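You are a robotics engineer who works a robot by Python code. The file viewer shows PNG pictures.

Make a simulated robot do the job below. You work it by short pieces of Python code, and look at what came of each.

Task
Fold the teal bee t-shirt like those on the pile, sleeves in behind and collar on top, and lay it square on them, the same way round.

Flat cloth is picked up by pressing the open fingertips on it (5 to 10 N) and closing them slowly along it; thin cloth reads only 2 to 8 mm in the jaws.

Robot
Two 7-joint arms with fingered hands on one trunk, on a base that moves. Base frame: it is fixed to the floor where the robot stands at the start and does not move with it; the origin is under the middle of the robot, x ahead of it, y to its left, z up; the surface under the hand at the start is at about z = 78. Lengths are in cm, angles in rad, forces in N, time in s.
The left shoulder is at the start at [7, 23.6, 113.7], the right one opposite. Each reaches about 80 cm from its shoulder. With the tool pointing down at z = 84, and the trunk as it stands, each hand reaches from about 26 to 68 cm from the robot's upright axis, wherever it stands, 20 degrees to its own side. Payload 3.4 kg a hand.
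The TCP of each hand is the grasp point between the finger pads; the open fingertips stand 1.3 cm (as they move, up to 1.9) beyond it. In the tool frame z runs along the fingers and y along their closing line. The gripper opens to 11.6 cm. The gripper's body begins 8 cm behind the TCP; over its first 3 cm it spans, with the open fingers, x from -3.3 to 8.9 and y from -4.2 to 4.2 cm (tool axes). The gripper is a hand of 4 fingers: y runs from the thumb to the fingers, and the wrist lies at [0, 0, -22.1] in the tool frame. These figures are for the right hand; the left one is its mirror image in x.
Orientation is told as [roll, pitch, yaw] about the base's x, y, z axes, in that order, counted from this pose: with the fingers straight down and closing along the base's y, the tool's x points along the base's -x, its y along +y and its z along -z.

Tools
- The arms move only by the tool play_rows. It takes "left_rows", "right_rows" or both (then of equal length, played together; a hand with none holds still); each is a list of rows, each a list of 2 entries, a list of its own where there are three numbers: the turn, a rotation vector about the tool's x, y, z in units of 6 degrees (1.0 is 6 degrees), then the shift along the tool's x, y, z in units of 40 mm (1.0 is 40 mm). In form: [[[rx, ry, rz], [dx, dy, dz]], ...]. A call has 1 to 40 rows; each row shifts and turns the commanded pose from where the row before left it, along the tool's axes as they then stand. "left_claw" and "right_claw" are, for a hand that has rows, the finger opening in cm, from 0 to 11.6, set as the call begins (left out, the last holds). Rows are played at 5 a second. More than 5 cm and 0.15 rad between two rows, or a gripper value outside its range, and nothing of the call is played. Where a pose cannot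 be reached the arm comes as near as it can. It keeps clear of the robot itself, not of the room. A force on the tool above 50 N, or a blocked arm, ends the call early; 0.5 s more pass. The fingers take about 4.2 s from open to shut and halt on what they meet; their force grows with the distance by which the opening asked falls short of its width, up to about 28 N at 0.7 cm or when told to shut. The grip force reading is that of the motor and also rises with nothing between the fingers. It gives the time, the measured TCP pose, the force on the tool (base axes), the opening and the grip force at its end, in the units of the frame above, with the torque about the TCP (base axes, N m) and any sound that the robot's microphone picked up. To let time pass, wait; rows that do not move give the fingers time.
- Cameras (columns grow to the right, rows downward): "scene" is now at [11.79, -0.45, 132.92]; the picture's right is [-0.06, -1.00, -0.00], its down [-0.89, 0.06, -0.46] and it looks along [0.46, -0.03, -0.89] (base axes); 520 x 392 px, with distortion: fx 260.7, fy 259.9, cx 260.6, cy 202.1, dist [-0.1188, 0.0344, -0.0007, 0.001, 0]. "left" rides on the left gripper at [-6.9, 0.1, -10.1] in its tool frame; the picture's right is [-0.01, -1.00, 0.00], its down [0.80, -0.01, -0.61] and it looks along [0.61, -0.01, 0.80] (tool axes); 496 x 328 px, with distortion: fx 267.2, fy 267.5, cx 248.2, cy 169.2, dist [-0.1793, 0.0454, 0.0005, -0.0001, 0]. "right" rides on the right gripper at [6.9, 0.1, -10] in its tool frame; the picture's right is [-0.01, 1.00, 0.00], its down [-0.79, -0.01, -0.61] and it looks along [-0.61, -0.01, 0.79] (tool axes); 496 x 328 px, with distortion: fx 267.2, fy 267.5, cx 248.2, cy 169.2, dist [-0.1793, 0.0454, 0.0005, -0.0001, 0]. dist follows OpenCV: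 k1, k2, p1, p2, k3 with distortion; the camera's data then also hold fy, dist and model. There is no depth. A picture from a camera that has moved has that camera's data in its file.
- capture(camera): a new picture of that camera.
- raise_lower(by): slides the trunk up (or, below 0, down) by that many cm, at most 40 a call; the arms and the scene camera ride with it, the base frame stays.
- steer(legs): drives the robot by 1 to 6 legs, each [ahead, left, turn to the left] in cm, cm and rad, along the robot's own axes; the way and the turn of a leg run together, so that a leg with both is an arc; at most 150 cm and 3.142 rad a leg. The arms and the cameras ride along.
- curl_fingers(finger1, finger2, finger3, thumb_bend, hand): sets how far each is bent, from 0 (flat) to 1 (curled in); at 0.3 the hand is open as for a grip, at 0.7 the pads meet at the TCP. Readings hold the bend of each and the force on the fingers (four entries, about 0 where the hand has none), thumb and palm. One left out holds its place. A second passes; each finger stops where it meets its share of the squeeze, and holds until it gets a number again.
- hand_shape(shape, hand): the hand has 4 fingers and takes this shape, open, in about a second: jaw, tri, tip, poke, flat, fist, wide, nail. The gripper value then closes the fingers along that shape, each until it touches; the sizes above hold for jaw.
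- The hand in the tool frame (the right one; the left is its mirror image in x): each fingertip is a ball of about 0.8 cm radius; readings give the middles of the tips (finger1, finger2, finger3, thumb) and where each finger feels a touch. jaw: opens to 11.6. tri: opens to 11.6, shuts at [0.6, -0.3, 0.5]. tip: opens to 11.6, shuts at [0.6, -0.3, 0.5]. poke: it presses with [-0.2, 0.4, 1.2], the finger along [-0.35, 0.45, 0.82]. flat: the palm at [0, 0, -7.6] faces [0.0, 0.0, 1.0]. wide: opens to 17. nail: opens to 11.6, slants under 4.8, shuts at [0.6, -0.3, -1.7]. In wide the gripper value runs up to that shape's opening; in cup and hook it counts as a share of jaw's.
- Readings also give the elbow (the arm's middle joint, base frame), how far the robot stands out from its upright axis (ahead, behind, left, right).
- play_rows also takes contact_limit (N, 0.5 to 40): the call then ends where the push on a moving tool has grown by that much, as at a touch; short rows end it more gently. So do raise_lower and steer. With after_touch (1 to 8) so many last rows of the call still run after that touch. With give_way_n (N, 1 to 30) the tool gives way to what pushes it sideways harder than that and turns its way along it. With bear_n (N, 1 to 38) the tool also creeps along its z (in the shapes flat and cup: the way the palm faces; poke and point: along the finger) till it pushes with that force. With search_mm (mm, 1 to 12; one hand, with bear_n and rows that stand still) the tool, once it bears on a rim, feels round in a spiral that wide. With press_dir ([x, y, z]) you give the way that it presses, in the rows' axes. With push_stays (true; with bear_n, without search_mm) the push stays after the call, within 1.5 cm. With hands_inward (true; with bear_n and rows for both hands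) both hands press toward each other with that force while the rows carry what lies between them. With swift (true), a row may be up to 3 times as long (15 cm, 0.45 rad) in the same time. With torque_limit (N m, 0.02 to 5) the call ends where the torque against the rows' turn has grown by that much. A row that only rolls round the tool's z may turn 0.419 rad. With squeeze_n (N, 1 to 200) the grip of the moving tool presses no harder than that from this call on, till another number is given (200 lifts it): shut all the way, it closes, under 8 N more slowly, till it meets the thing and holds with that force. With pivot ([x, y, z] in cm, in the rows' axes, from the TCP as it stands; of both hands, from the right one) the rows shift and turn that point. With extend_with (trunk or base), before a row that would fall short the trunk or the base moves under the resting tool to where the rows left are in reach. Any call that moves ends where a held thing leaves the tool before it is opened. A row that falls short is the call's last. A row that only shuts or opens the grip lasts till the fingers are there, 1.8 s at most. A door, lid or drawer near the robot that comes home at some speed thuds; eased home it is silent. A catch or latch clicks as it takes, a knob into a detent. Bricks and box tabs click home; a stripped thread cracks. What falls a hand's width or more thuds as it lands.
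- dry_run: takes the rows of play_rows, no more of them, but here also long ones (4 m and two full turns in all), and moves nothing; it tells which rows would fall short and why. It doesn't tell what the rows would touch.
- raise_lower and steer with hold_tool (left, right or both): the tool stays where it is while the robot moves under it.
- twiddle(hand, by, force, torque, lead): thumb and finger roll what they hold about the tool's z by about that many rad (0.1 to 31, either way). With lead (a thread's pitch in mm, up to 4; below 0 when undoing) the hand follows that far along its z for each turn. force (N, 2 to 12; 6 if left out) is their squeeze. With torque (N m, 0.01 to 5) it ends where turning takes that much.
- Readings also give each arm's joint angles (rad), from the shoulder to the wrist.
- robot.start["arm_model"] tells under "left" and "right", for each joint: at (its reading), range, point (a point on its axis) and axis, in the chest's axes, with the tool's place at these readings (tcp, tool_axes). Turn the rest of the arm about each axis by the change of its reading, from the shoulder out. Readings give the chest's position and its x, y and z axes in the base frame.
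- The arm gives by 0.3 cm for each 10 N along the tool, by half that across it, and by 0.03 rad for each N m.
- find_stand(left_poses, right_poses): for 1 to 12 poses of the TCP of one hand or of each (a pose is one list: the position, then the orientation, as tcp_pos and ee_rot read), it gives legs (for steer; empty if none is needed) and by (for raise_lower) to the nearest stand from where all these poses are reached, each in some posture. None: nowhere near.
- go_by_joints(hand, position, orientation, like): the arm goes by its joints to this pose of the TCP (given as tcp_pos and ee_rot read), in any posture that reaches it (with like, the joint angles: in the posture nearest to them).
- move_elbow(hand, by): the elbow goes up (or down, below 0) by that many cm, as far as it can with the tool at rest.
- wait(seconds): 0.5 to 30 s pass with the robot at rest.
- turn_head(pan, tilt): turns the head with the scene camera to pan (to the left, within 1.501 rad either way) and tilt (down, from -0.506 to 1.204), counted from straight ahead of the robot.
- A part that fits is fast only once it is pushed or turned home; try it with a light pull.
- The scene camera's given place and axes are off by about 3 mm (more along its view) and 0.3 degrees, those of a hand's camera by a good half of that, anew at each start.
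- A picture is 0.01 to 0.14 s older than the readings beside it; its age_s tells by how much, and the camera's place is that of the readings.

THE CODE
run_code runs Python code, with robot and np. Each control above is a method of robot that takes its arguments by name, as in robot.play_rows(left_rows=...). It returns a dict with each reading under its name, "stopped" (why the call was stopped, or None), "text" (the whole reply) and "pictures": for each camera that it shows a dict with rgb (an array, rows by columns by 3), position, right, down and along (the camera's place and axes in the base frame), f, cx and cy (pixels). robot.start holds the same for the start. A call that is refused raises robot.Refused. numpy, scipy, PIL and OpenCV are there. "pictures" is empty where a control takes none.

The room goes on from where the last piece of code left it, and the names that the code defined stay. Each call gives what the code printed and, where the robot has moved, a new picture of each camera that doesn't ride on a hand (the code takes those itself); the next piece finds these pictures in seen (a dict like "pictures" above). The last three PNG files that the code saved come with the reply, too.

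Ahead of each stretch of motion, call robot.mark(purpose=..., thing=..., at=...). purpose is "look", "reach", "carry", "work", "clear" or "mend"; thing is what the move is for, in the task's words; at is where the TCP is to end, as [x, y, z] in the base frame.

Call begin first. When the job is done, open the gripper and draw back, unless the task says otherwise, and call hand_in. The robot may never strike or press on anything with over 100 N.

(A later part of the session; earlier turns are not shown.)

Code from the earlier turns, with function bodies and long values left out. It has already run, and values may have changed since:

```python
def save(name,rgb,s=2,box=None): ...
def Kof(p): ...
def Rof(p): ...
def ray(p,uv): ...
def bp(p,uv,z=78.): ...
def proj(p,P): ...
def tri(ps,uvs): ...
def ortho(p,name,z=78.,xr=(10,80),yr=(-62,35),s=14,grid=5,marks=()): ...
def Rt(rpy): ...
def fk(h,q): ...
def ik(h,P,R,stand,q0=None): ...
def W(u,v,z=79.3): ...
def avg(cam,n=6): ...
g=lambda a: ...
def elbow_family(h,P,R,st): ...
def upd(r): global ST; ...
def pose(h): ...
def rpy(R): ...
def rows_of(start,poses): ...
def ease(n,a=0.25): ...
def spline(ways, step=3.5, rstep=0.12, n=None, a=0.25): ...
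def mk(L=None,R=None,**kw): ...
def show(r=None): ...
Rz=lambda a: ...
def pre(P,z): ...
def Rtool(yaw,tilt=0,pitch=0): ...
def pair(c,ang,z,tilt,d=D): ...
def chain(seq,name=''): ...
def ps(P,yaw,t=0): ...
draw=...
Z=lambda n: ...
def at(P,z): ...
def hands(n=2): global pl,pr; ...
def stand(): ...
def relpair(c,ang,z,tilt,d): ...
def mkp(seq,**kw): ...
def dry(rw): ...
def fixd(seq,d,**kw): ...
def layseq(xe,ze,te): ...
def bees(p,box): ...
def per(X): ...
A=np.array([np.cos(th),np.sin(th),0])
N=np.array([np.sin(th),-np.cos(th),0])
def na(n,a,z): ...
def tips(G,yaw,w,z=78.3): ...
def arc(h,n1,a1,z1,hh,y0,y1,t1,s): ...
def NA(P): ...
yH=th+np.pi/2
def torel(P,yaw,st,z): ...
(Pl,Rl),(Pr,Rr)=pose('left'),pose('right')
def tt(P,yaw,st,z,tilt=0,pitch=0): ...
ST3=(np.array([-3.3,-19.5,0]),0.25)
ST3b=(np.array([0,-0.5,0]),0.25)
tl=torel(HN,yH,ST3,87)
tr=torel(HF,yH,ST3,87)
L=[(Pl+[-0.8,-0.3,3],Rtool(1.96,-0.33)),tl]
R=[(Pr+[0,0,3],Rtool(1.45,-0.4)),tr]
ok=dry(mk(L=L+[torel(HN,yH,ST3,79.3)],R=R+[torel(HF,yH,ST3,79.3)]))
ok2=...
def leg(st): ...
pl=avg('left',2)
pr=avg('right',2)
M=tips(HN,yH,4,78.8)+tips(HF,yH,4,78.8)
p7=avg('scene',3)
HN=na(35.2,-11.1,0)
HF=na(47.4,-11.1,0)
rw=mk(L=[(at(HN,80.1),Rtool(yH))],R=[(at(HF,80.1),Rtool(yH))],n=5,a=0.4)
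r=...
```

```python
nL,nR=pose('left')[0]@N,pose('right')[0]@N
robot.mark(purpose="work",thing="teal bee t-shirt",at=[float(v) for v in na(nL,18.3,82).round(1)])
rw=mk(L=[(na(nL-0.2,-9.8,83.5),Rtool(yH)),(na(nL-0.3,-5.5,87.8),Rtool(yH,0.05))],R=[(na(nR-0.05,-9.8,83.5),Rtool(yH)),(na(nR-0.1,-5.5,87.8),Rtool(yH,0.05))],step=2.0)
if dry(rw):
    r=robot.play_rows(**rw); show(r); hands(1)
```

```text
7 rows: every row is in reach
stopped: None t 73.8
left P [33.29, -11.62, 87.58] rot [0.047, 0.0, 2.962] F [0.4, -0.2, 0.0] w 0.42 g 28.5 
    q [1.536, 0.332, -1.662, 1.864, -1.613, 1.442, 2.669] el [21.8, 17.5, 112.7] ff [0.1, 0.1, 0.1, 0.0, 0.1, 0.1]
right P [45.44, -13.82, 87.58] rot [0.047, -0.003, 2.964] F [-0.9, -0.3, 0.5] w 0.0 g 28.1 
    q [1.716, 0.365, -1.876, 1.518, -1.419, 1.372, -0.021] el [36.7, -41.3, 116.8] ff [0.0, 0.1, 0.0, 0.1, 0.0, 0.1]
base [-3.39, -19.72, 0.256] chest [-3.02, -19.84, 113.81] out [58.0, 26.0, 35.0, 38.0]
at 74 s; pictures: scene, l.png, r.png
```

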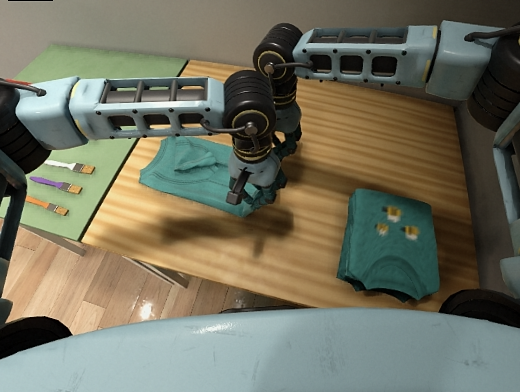

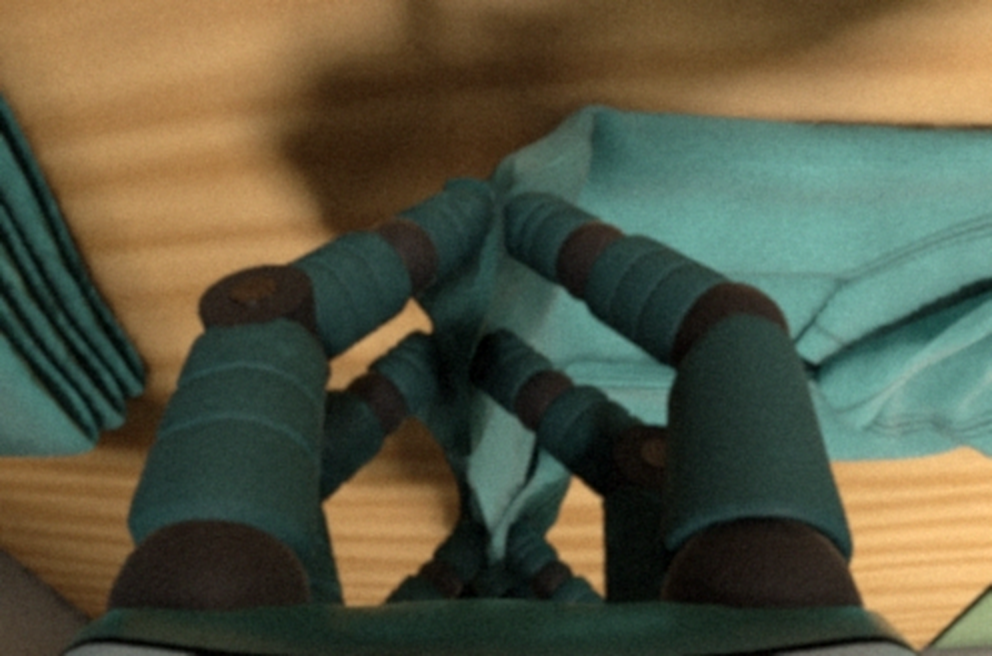

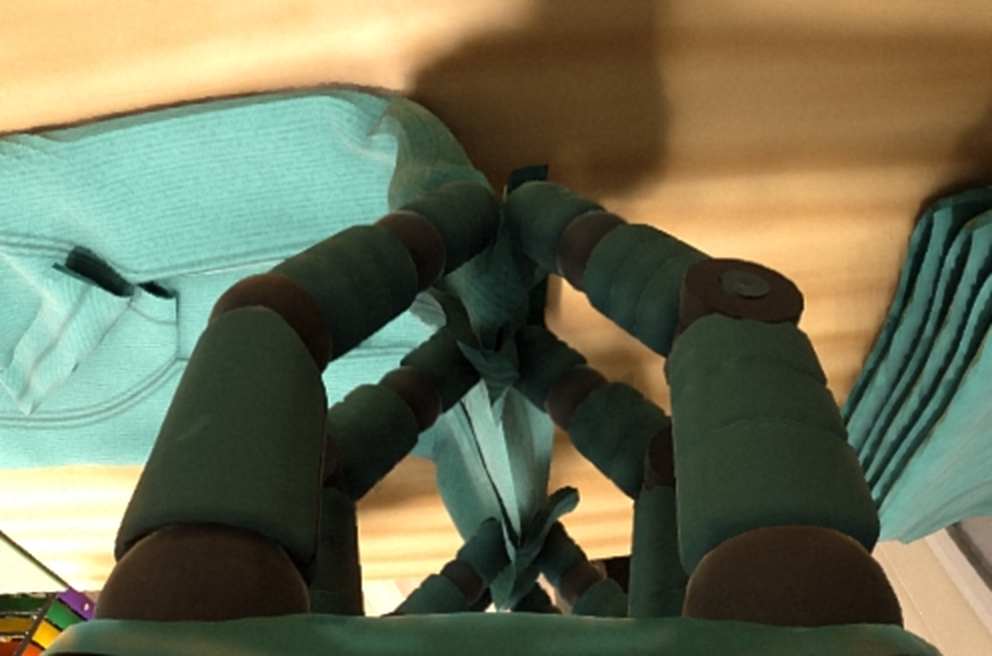

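```python
b,t=stand()
r=robot.steer(legs=[leg((b+A*19.0,t))]); show(r); hands(1)
p8=avg('scene',3); ortho(p8,'o.png',z=78.4,xr=(22,62),yr=(-30,28),s=22,grid=5); print(NA(pose('left')[0]),NA(pose('right')[0]))
```

```text
stopped: None t 75.8
left P [36.65, 6.93, 87.57] rot [0.047, -0.002, 2.958] F [0.5, -0.3, 0.1] w 0.42 g 28.0 
    q [1.536, 0.33, -1.66, 1.862, -1.611, 1.442, 2.669] el [25.2, 36.0, 112.6] ff [0.0, 0.0, 0.1, 0.0, 0.0, 0.0]
right P [48.79, 4.72, 87.54] rot [0.052, -0.002, 2.96] F [-0.2, 0.1, 0.6] w 0.0 g 27.9 
    q [1.716, 0.361, -1.878, 1.515, -1.421, 1.375, -0.021] el [39.9, -22.7, 116.8] ff [0.0, 0.1, 0.1, 0.1, 0.0, 0.0]
base [-0.21, -1.3, 0.253] chest [0.29, -1.12, 113.81] out [58.0, 26.0, 35.0, 38.0]
[[34.8 13.4]] [[47.2 13.4]]
at 76 s; pictures: scene, l.png, r.png, o.png
```

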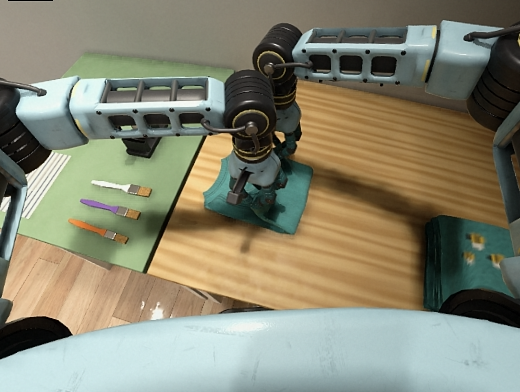

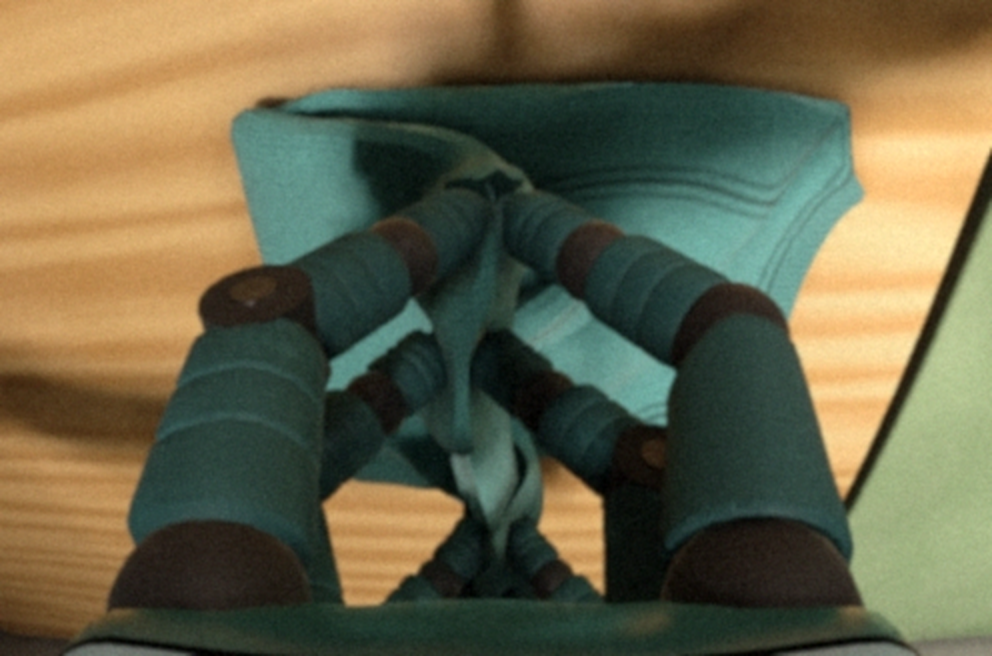

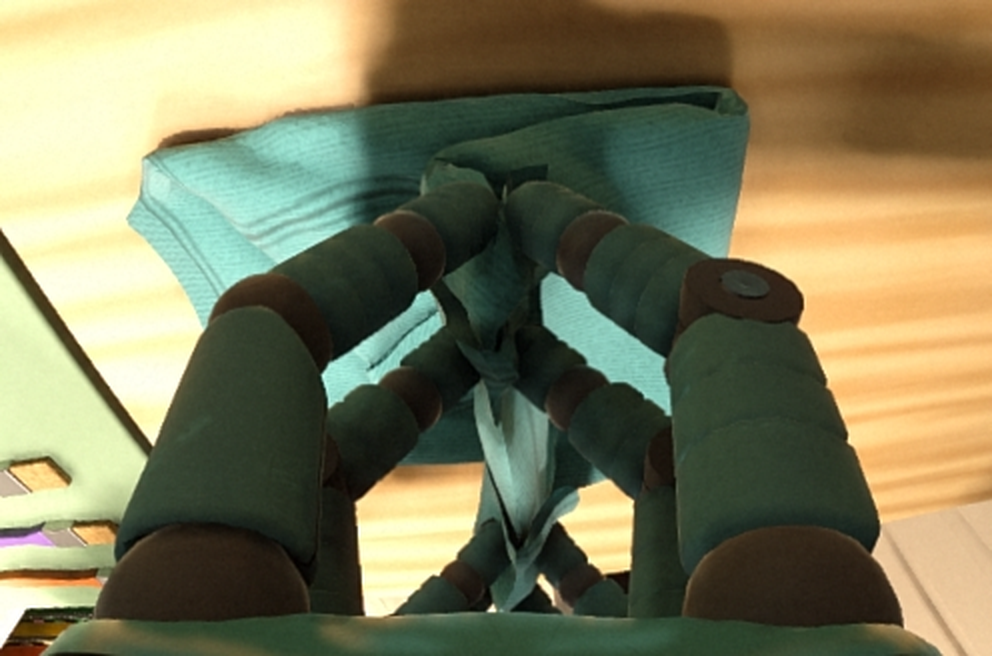

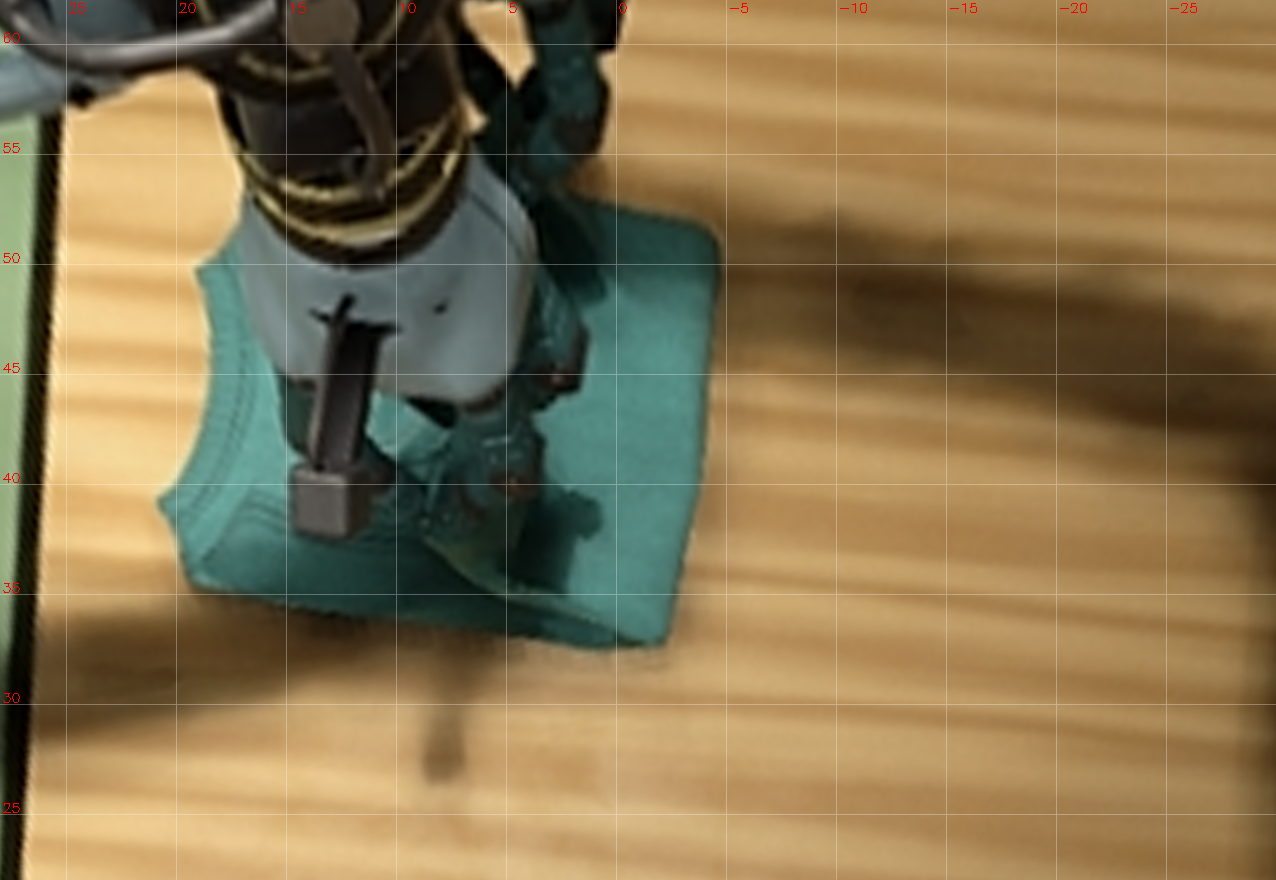

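```python
seqL=[(na(34.8,17.3,85.2),Rtool(yH,0.17)),(na(34.8,19.6,82.0),Rtool(yH,0.28))]
seqR=[(na(47.2,17.3,85.4),Rtool(yH,0.17)),(na(47.2,19.4,82.4),Rtool(yH,0.28))]
rw=mk(L=seqL,R=seqR,step=1.6)
if dry(rw):
    robot.mark(purpose="work",thing="teal bee t-shirt",at=[float(v) for v in seqL[-1][0].round(1)])
    r=robot.play_rows(**rw); show(r); hands(1)
    p8=avg('scene',3); ortho(p8,'o.png',z=78.8,xr=(26,58),yr=(-12,28),s=28,grid=2)
```

```text
7 rows: every row is in reach
stopped: None t 78.7
left P [37.73, 12.95, 82.01] rot [0.281, 0.004, 2.962] F [0.3, 0.6, -0.2] w 0.46 g 27.7 
    q [1.363, 0.628, -1.658, 1.854, -1.595, 1.215, 2.337] el [19.9, 42.4, 108.7] ff [0.0, 0.0, 0.0, 0.1, 0.0, 0.1]
right P [49.96, 10.65, 82.37] rot [0.276, -0.002, 2.957] F [-0.3, 0.4, 1.8] w 0.0 g 27.6 
    q [1.532, -0.143, -1.939, 0.799, -1.398, 1.553, -0.209] el [36.7, -9.4, 111.8] ff [0.0, 0.0, 0.0, 0.1, 0.0, 0.0]
base [-0.21, -1.29, 0.253] chest [0.25, -1.11, 113.81] out [62.0, 26.0, 44.0, 30.0]
at 79 s; pictures: scene, l.png, r.png, o.png
```

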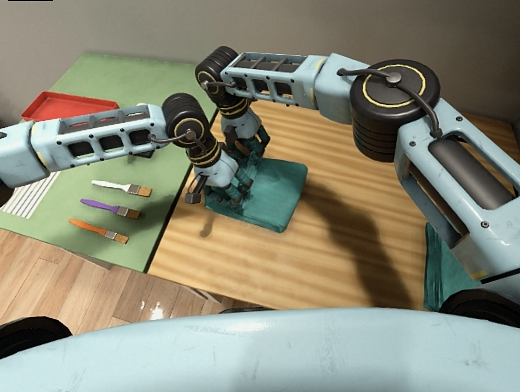

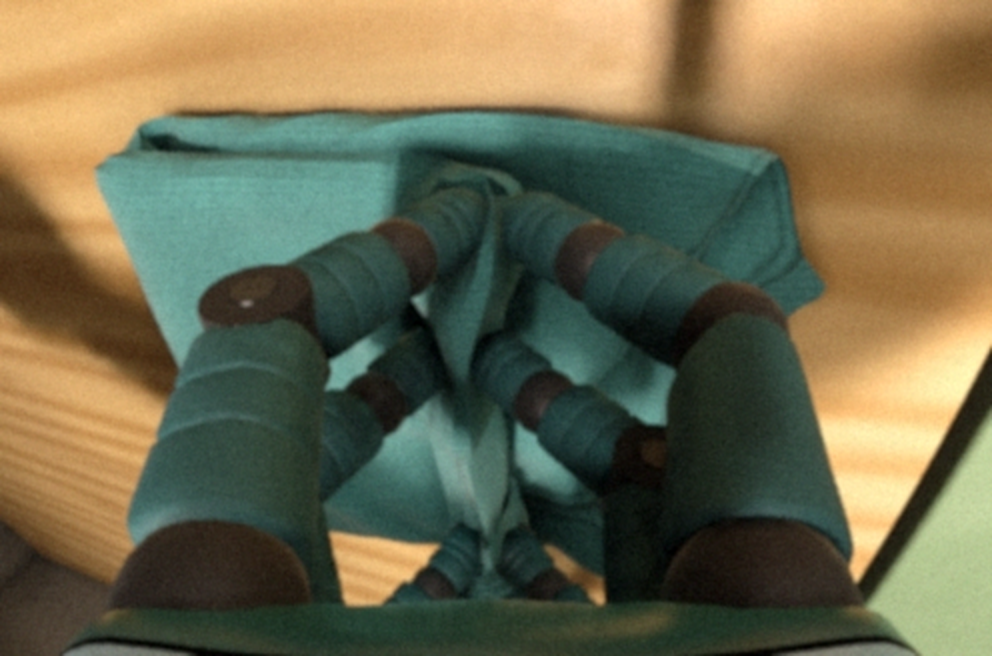

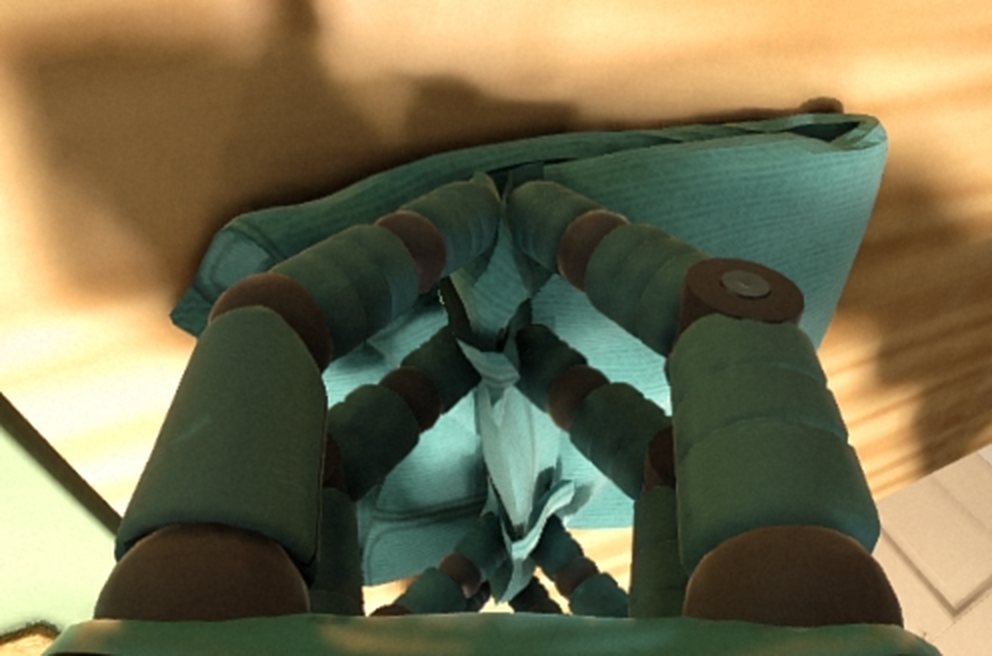

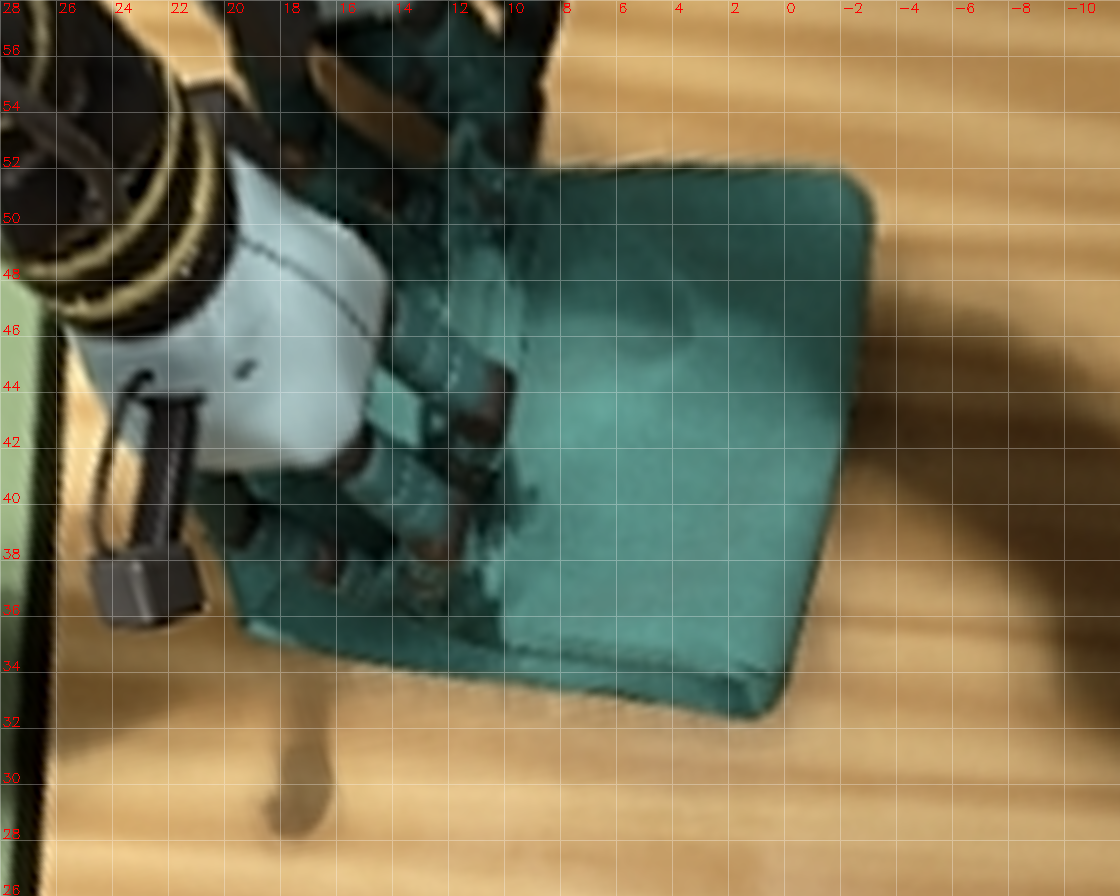

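```python
(Pl,Rl),(Pr,Rr)=pose('left'),pose('right')
robot.mark(purpose="clear",thing="teal bee t-shirt",at=[float(v) for v in (Pl+A*0.8+[0,0,1.2]).round(1)])
rw=mk(L=[(Pl+A*0.8+[0,0,1.0],Rtool(yH,0.25))],R=[(Pr+A*0.8+[0,0,1.0],Rtool(yH,0.25))],n=9,a=0.4)
if dry(rw):
    r=robot.play_rows(left_claw=5.0,right_claw=5.0,**rw); show(r); hands(2)
    p8=avg('scene',3); ortho(p8,'o.png',z=78.8,xr=(26,58),yr=(-12,28),s=28,grid=2)
```

```text
9 rows: every row is in reach
stopped: None t 81.9
left P [37.84, 13.66, 83.01] rot [0.253, -0.003, 2.96] F [-0.8, 0.4, -0.6] w 5.02 g 0.1 
    q [1.389, 0.634, -1.651, 1.861, -1.585, 1.255, 2.344] el [19.9, 42.6, 109.3] ff [0.1, 0.1, 0.1, 0.0, 0.1, 0.1]
right P [50.17, 11.4, 83.35] rot [0.251, 0.002, 2.965] F [0.4, 0.6, -0.1] w 5.05 g 0.0 
    q [1.55, -0.145, -1.925, 0.803, -1.396, 1.55, -0.215] el [36.7, -9.4, 112.3] ff [0.1, 0.1, 0.1, 0.1, 0.1, 0.1]
base [-0.21, -1.29, 0.253] chest [0.26, -1.12, 113.81] out [62.0, 26.0, 44.0, 30.0]
at 82 s; pictures: scene, l.png, r.png, o.png
```

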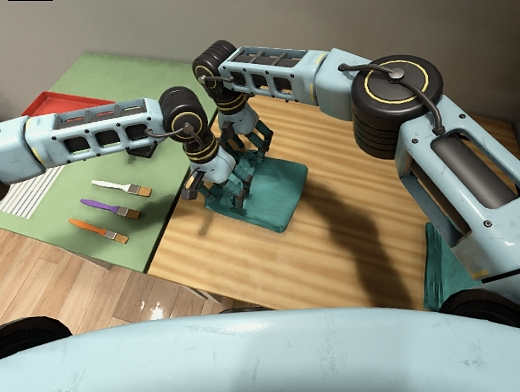

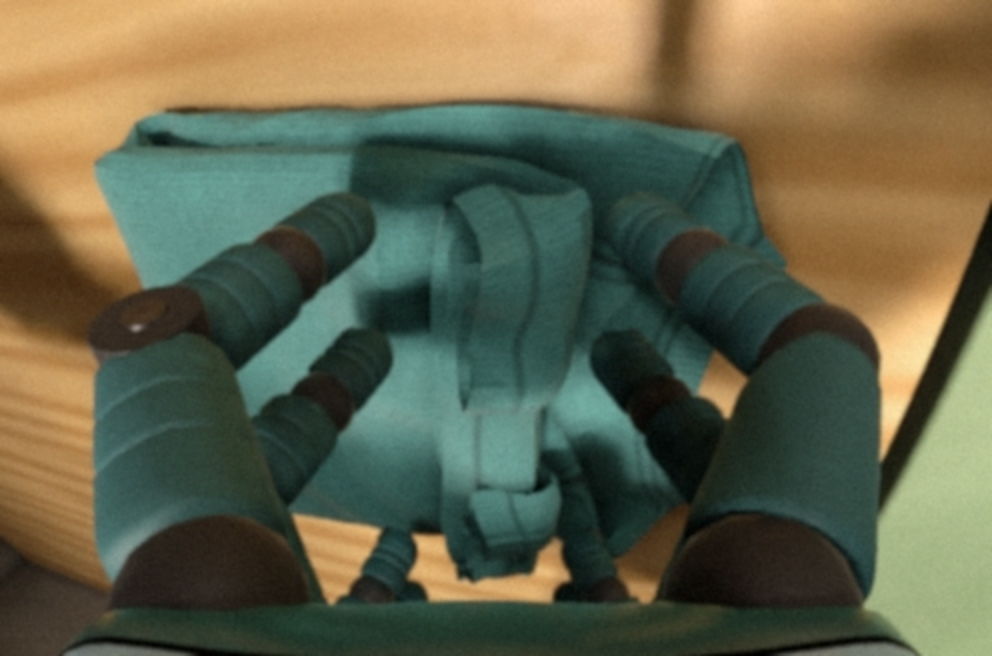

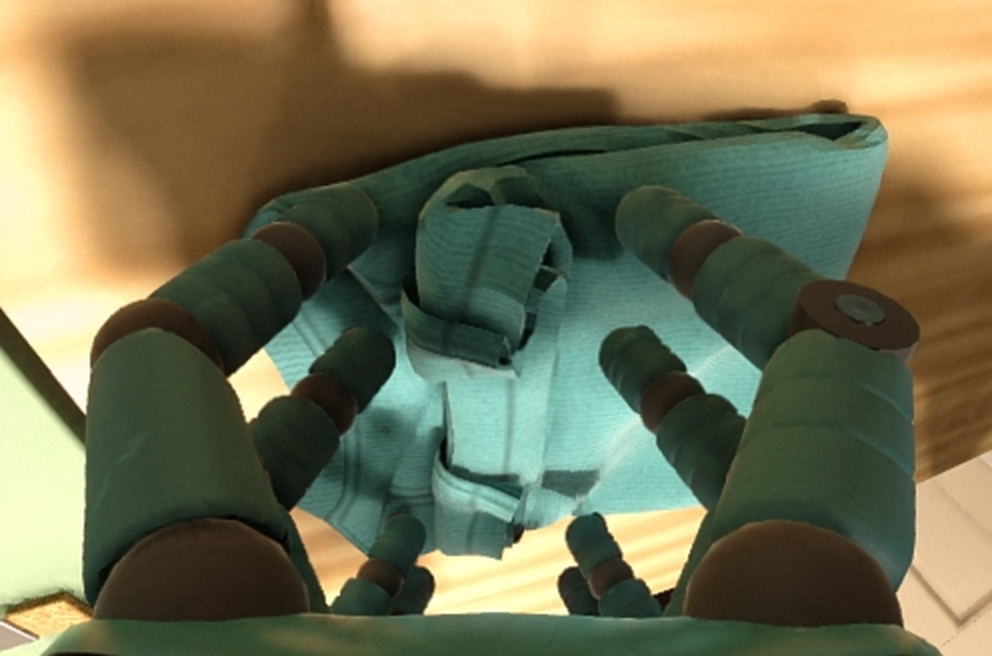

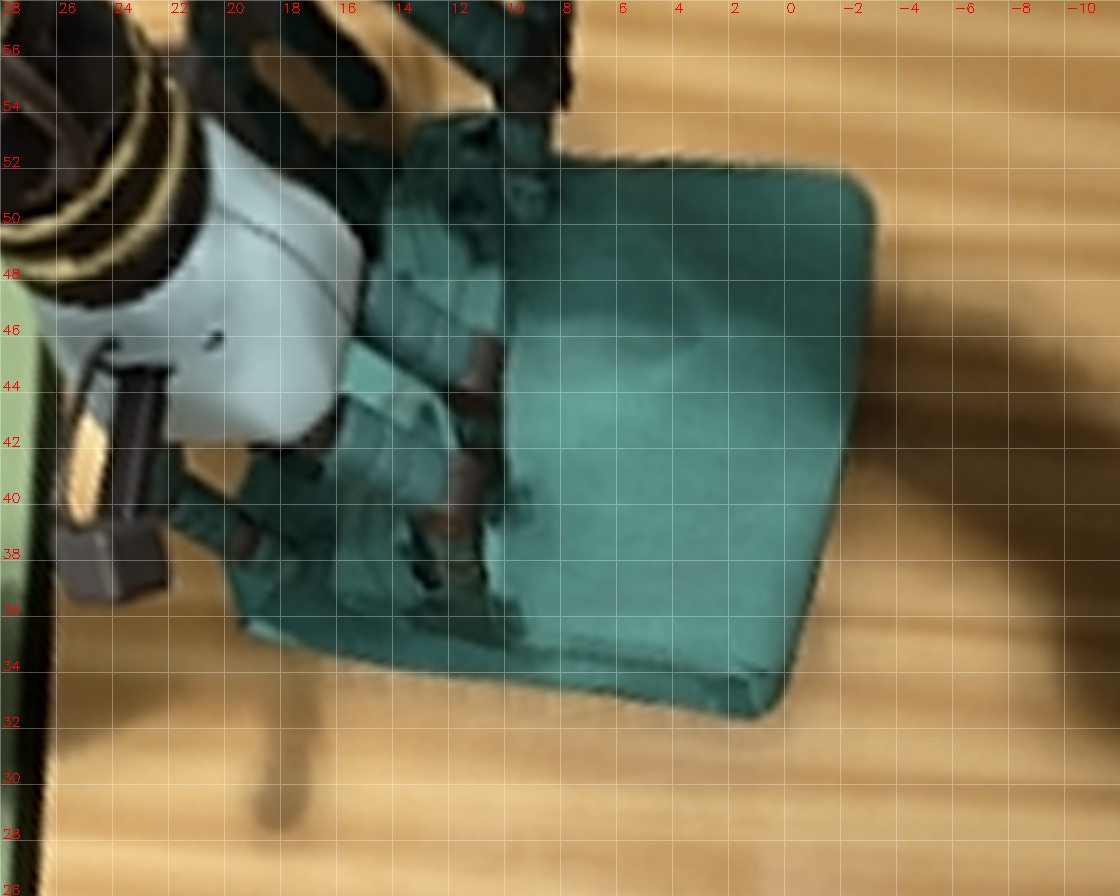

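```python
ortho(p7,'a.png',z=84,xr=(14,46),yr=(-56,-24),s=28,grid=2)
print('leg foot',bp(p8,[(215,304)],0),bp(p7,[(184,284)],0))
(Pl,Rl),(Pr,Rr)=pose('left'),pose('right')
up=[(Pl+[0,0,3.5],Rtool(yH,0.15))],[(Pr+[0,0,3.5],Rtool(yH,0.15))]
for hd in(0.253,0.1,0.0,-0.1):
    st=(stand()[0],hd)
    for tl_ in(-0.3,-0.4):
        print(hd,tl_,end=' ')
        dry(mk(L=up[0]+[tt(na(35.3,6.6,0),yH,st,86,tl_),tt(na(35.3,6.6,0),yH,st,80,tl_)],R=up[1]+[tt(na(47.5,6.6,0),yH,st,86,tl_),tt(na(47.5,6.6,0),yH,st,80,tl_)],n=14))
```

```text
leg foot [[19.90679421 25.48220493  0.        ]] [[22.61960668 24.88477891  0.        ]]
0.253 -0.3 14 rows: every row is in reach
0.253 -0.4 14 rows: every row is in reach
0.1 -0.3 14 rows: every row is in reach
0.1 -0.4 14 rows: every row is in reach
0.0 -0.3 14 rows: every row is in reach
0.0 -0.4 14 rows: every row is in reach
-0.1 -0.3 14 rows: every row is in reach
-0.1 -0.4 14 rows: every row is in reach
at 82 s; pictures: scene, a.png
```

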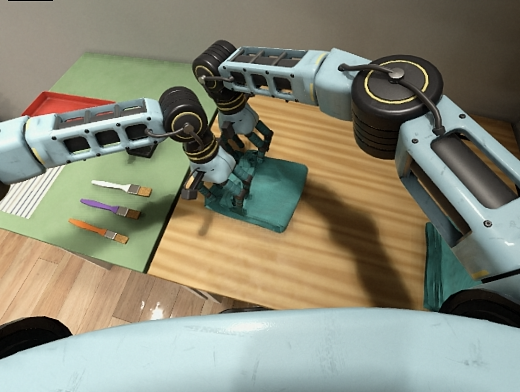

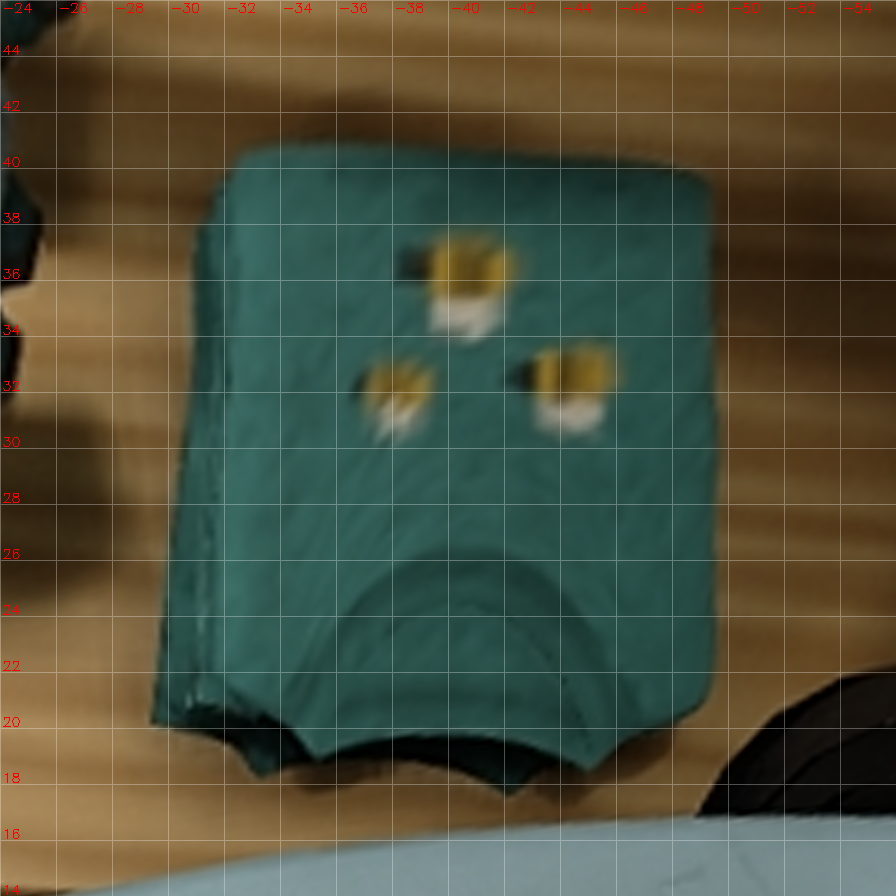

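```python
robot.mark(purpose="reach",thing="teal bee t-shirt",at=[float(v) for v in na(35.3,6.6,80).round(1)])
L=[(Pl+[0,0,2.8],Rtool(yH,0.18)),(na(35.1,13,86.6),Rtool(yH,-0.08)),(na(35.3,6.0,84.5),Rtool(yH,-0.35))]
R=[(Pr+[0,0,2.8],Rtool(yH,0.18)),(na(47.4,13,86.8),Rtool(yH,-0.08)),(na(47.5,6.0,84.5),Rtool(yH,-0.35))]
rw=mk(L=L,R=R,step=2.8)
plA,prA=pl,pr
if dry(rw):
    r=robot.play_rows(**rw); show(r); hands(3)
    p9=avg('scene',3); ortho(p9,'o.png',z=78.8,xr=(26,58),yr=(-12,28),s=28,grid=2)
```

```text
9 rows: every row is in reach
stopped: None t 85.0
left P [35.9, -0.58, 84.47] rot [-0.353, 0.0, 2.965] F [-0.5, -1.0, 1.1] w 5.02 g 0.1 
    q [1.525, -0.232, -1.803, 1.475, -1.695, 1.684, 2.862] el [28.2, 21.1, 112.2] ff [0.0, 0.1, 0.1, 0.0, 0.0, 0.1]
right P [47.73, -2.69, 84.47] rot [-0.347, -0.002, 2.964] F [-0.4, -1.2, 0.7] w 5.05 g 0.1 
    q [1.63, 0.925, -1.911, 1.97, -1.616, 0.941, -0.106] el [35.7, -37.3, 114.2] ff [0.0, 0.0, 0.0, 0.0, 0.1, 0.0]
base [-0.21, -1.29, 0.253] chest [0.26, -1.37, 114.0] out [53.0, 26.0, 30.0, 51.0]
at 85 s; pictures: scene, l.png, r.png, o.png
```

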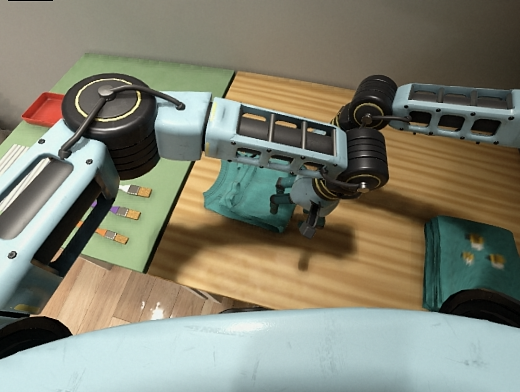

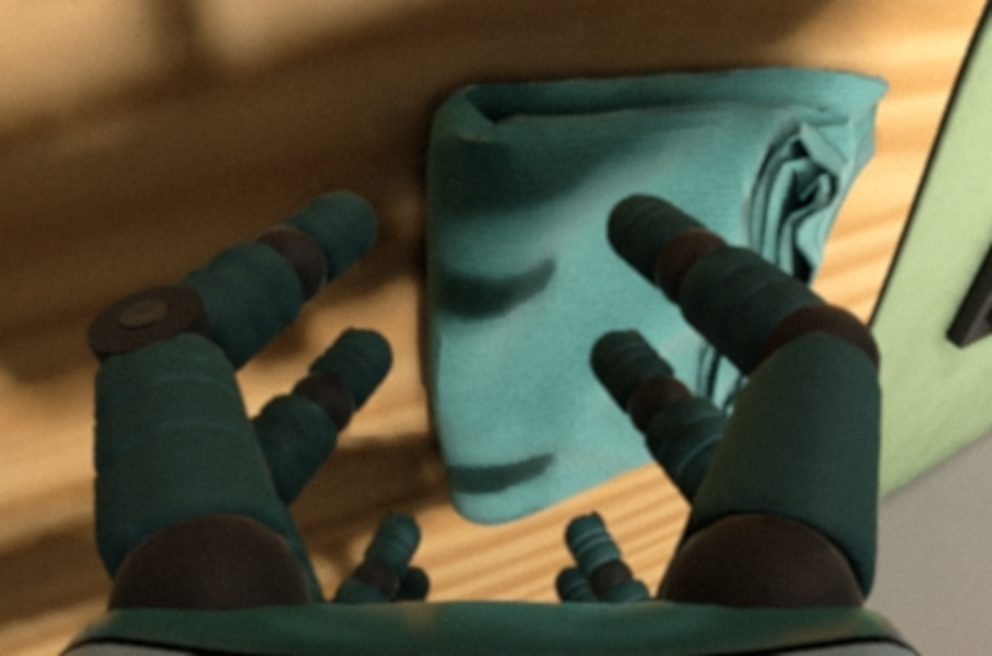

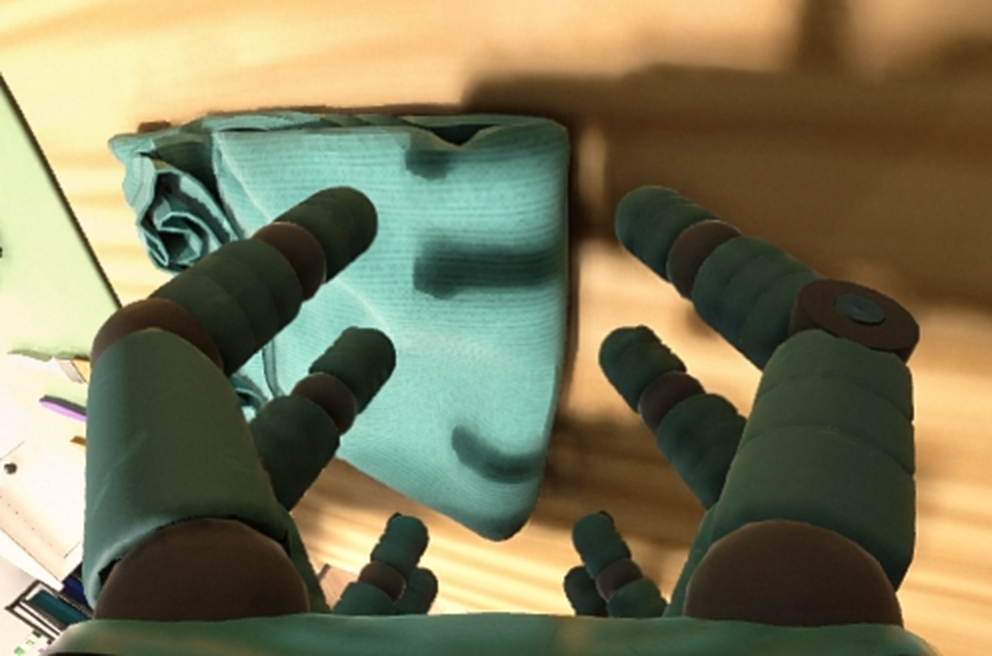

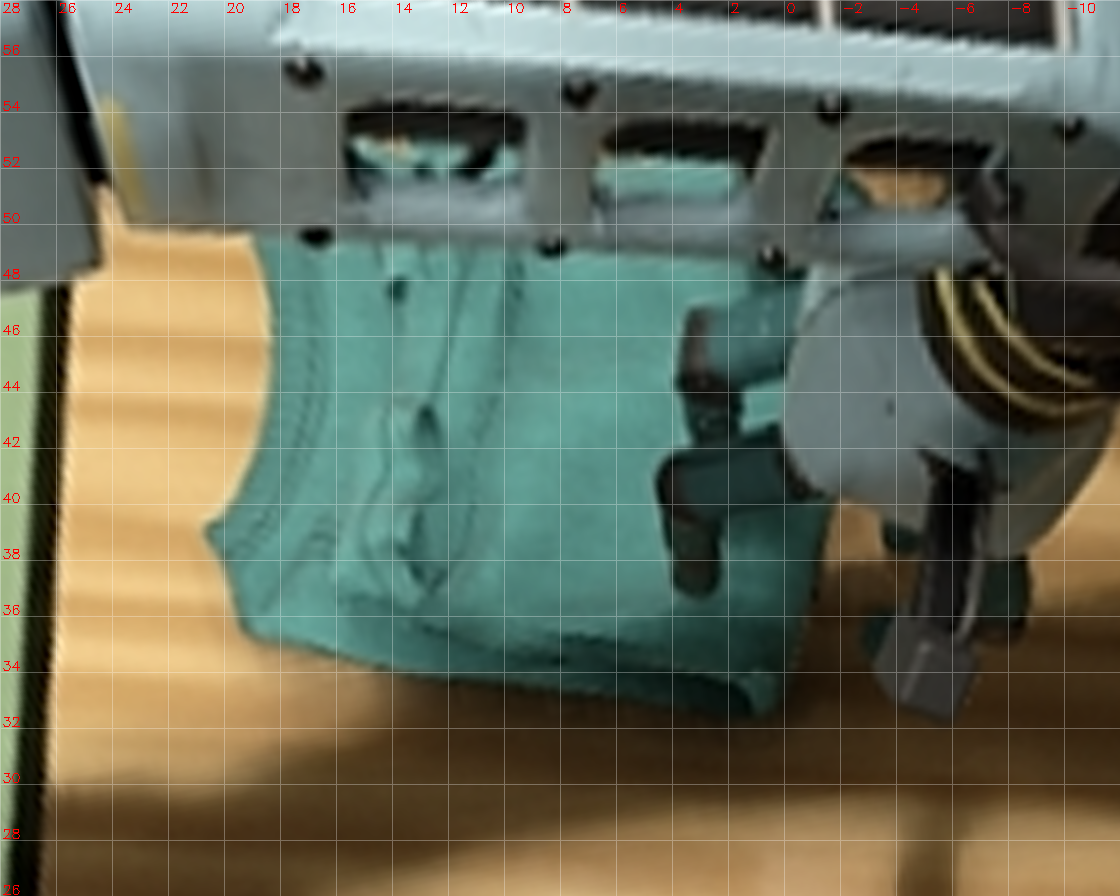

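```python
def t2(pa,ua,pb,ub):
    X,e=tri([pa,pb],[np.array(ua)/2-.25,np.array(ub)/2-.25]); print(NA(X)[0],round(X[2],1),e)
t2(prA,(838,150),pr,(465,147)); t2(prA,(866,122),pr,(482,127)); t2(plA,(140,150),pl,(497,124)); t2(plA,(160,114),pl,(468,88))
# tangent lines to the nose in the (a,z) plane
def tang(p,uvs):
    for uv in uvs:
        o=[NA(bp(p,[np.array(uv)/2-.25],z))[0].tolist() for z in(78.5,79.5,80.5)]; print(uv,o)
print('left now'); tang(pl,[(432,130),(426,200),(430,300),(440,430)])
print('right now'); tang(pr,[(569,140),(568,250),(556,400),(538,490)])
print('left before'); tang(plA,[(97,170),(135,280)])
print('right before'); tang(prA,[(887,150),(850,275)])
```

```text
[49.7  8.3] 80.4 [array([ 0.1, -1.2]), array([-0.1,  1.3])]
[50.5  7.7] 80.7 [array([-0.1,  1.2]), array([ 0.1, -1.5])]
[32.5  7.5] 80.0 [array([-0.1, -0.6]), array([0.1, 0.7])]
[31.8  7.1] 78.5 [array([-0. , -0.2]), array([0. , 0.2])]
left now
(432, 130) [[32.9, 6.0], [32.6, 5.8], [32.3, 5.5]]
(426, 200) [[35.0, 5.7], [34.6, 5.5], [34.2, 5.3]]
(430, 300) [[38.7, 5.6], [38.0, 5.4], [37.4, 5.2]]
(440, 430) [[45.3, 5.6], [44.2, 5.4], [43.1, 5.2]]
right now
(569, 140) [[49.6, 5.8], [49.9, 5.6], [50.2, 5.4]]
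(568, 250) [[46.0, 5.6], [46.6, 5.4], [47.1, 5.2]]
(556, 400) [[39.3, 5.6], [40.3, 5.4], [41.2, 5.2]]
(538, 490) [[33.1, 6.1], [34.5, 5.9], [35.9, 5.6]]
left before
(97, 170) [[33.9, 2.8], [33.5, 4.2], [33.1, 5.6]]
(135, 280) [[39.0, 2.5], [38.3, 4.0], [37.5, 5.4]]
right before
(887, 150) [[48.9, 3.4], [49.2, 4.7], [49.6, 6.0]]
(850, 275) [[43.2, 2.8], [43.9, 4.2], [44.7, 5.6]]
at 85 s; pictures: none, as the robot has not moved
```

```python
robot.mark(purpose="reach",thing="teal bee t-shirt",at=[float(v) for v in na(35.5,6.7,79.8).round(1)])
rw=mk(L=[(na(35.5,6.3,82.3),Rtool(yH,-0.25)),(na(35.5,6.7,80.15),Rtool(yH,-0.2))],R=[(na(47.7,6.2,82.3),Rtool(yH,-0.25)),(na(47.7,6.6,80.15),Rtool(yH,-0.2))],n=6,a=0.4)
if dry(rw):
    r=robot.play_rows(left_claw=3.3,right_claw=3.3,**rw); show(r)
    r=robot.play_rows(left_rows=Z(4),right_rows=Z(4),bear_n=7); show(r)
    hands(1)
```

```text
6 rows: every row is in reach
stopped: None t 87.5
left P [36.08, 0.42, 80.11] rot [-0.201, 0.004, 2.962] F [-1.0, -0.7, 1.9] w 3.27 g 0.0 
    q [1.445, -0.098, -1.836, 1.552, -1.765, 1.506, 2.831] el [28.0, 24.7, 109.9] ff [0.1, 0.0, 0.0, 0.0, 0.0, 0.0]
right P [48.12, -2.0, 80.22] rot [-0.206, -0.002, 2.964] F [0.4, -0.8, 0.7] w 3.31 g 0.0 
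    q [1.576, 0.756, -1.95, 1.829, -1.656, 1.002, -0.056] el [37.8, -33.3, 113.1] ff [0.1, 0.0, 0.0, 0.0, 0.1, 0.0]
base [-0.21, -1.29, 0.253] chest [0.26, -1.34, 114.0] out [55.0, 26.0, 29.0, 48.0]
stopped: None t 88.5
left P [36.1, 0.5, 79.89] rot [-0.203, 0.004, 2.962] F [-0.2, -2.2, 3.8] w 3.12 g 0.3 
    q [1.442, -0.096, -1.841, 1.548, -1.768, 1.503, 2.829] el [28.0, 24.8, 109.8] ff [1.2, 0.1, 0.0, 0.1, 0.0, 0.0]
right P [48.14, -1.92, 79.82] rot [-0.206, 0.0, 2.965] F [0.8, -2.2, 6.2] w 3.31 g 0.2 
    q [1.566, 0.747, -1.951, 1.817, -1.662, 0.997, -0.058] el [37.9, -33.1, 112.9] ff [1.8, 2.9, 0.0, 0.0, 0.0, 0.0]
base [-0.21, -1.29, 0.253] chest [0.2, -1.37, 114.01] out [55.0, 26.0, 29.0, 48.0]
at 90 s; pictures: scene, l.png, r.png
```

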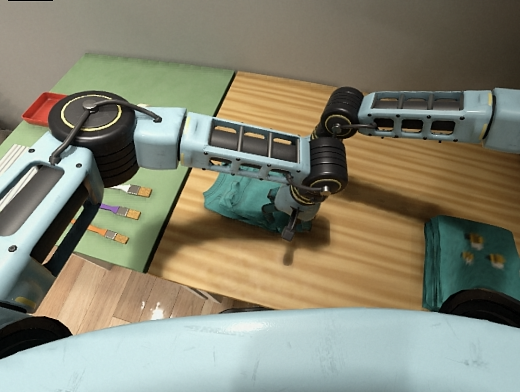

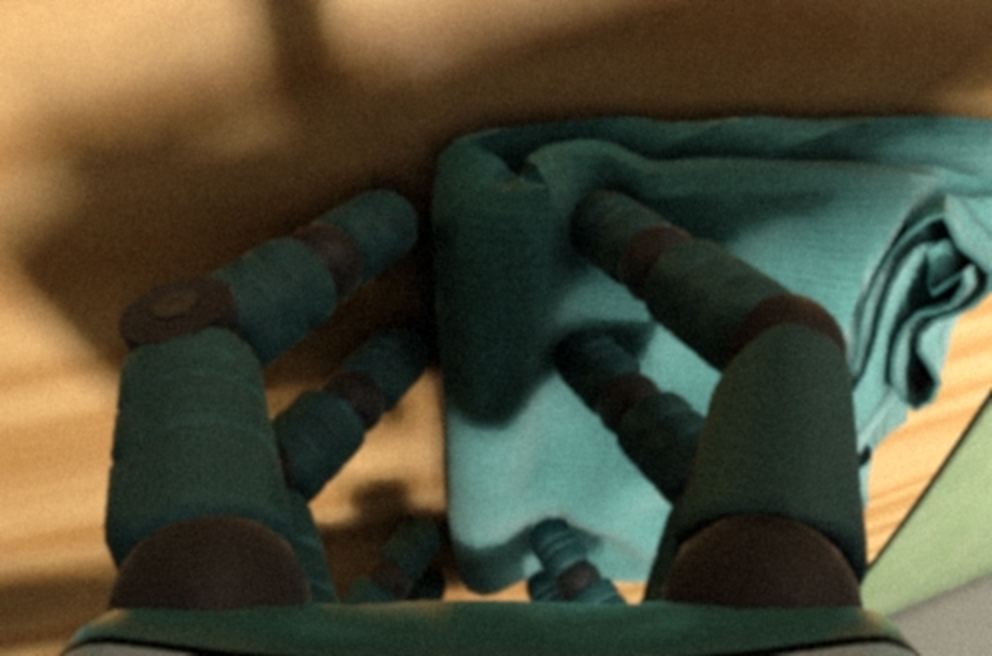

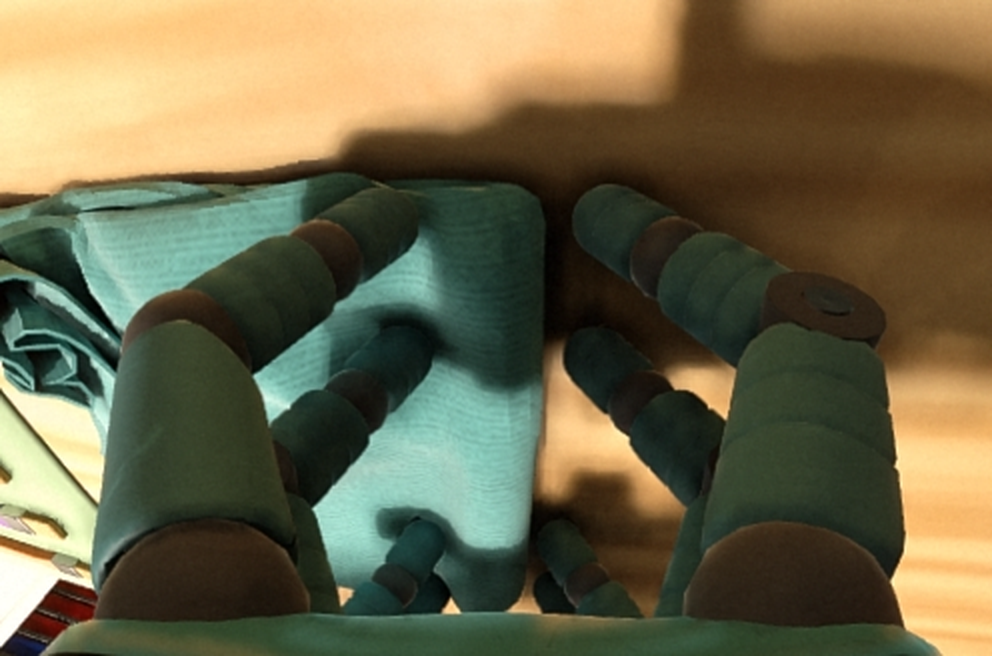

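```python
r=robot.play_rows(left_rows=Z(8),right_rows=Z(8),left_claw=0,right_claw=0,bear_n=7); show(r)
print(r['left_fingertips'],r['right_fingertips']); hands(2)
save('l.png',g(pl['rgb'])); save('r.png',g(pr['rgb']))
```

```text
stopped: None t 93.4
left P [36.12, 0.57, 79.79] rot [-0.204, 0.005, 2.964] F [-0.6, -1.0, 6.3] w 0.95 g 28.4 
    q [1.44, -0.098, -1.843, 1.543, -1.77, 1.501, 2.827] el [27.9, 24.7, 109.7] ff [0.0, 0.1, 0.1, 0.0, 0.1, 0.0]
right P [48.11, -1.83, 79.82] rot [-0.209, -0.002, 2.965] F [-1.1, -0.3, 7.0] w 0.11 g 28.1 
    q [1.564, 0.749, -1.948, 1.815, -1.66, 0.993, -0.065] el [37.9, -33.1, 112.8] ff [0.0, 0.0, 0.0, 0.0, 0.1, 0.1]
base [-0.21, -1.29, 0.253] chest [0.11, -1.33, 114.0] out [55.0, 26.0, 29.0, 48.0]
[[-1.92, 0.28, 0.42], [1.9, 0.37, 0.41], [1.93, -1.54, 0.52], [-1.79, -1.74, 0.41]] [[1.91, 0.53, 0.52], [-1.85, 0.5, 0.42], [-1.95, -1.47, 0.44], [1.83, -1.14, 0.51]]
at 93 s; pictures: scene, l.png, r.png
```

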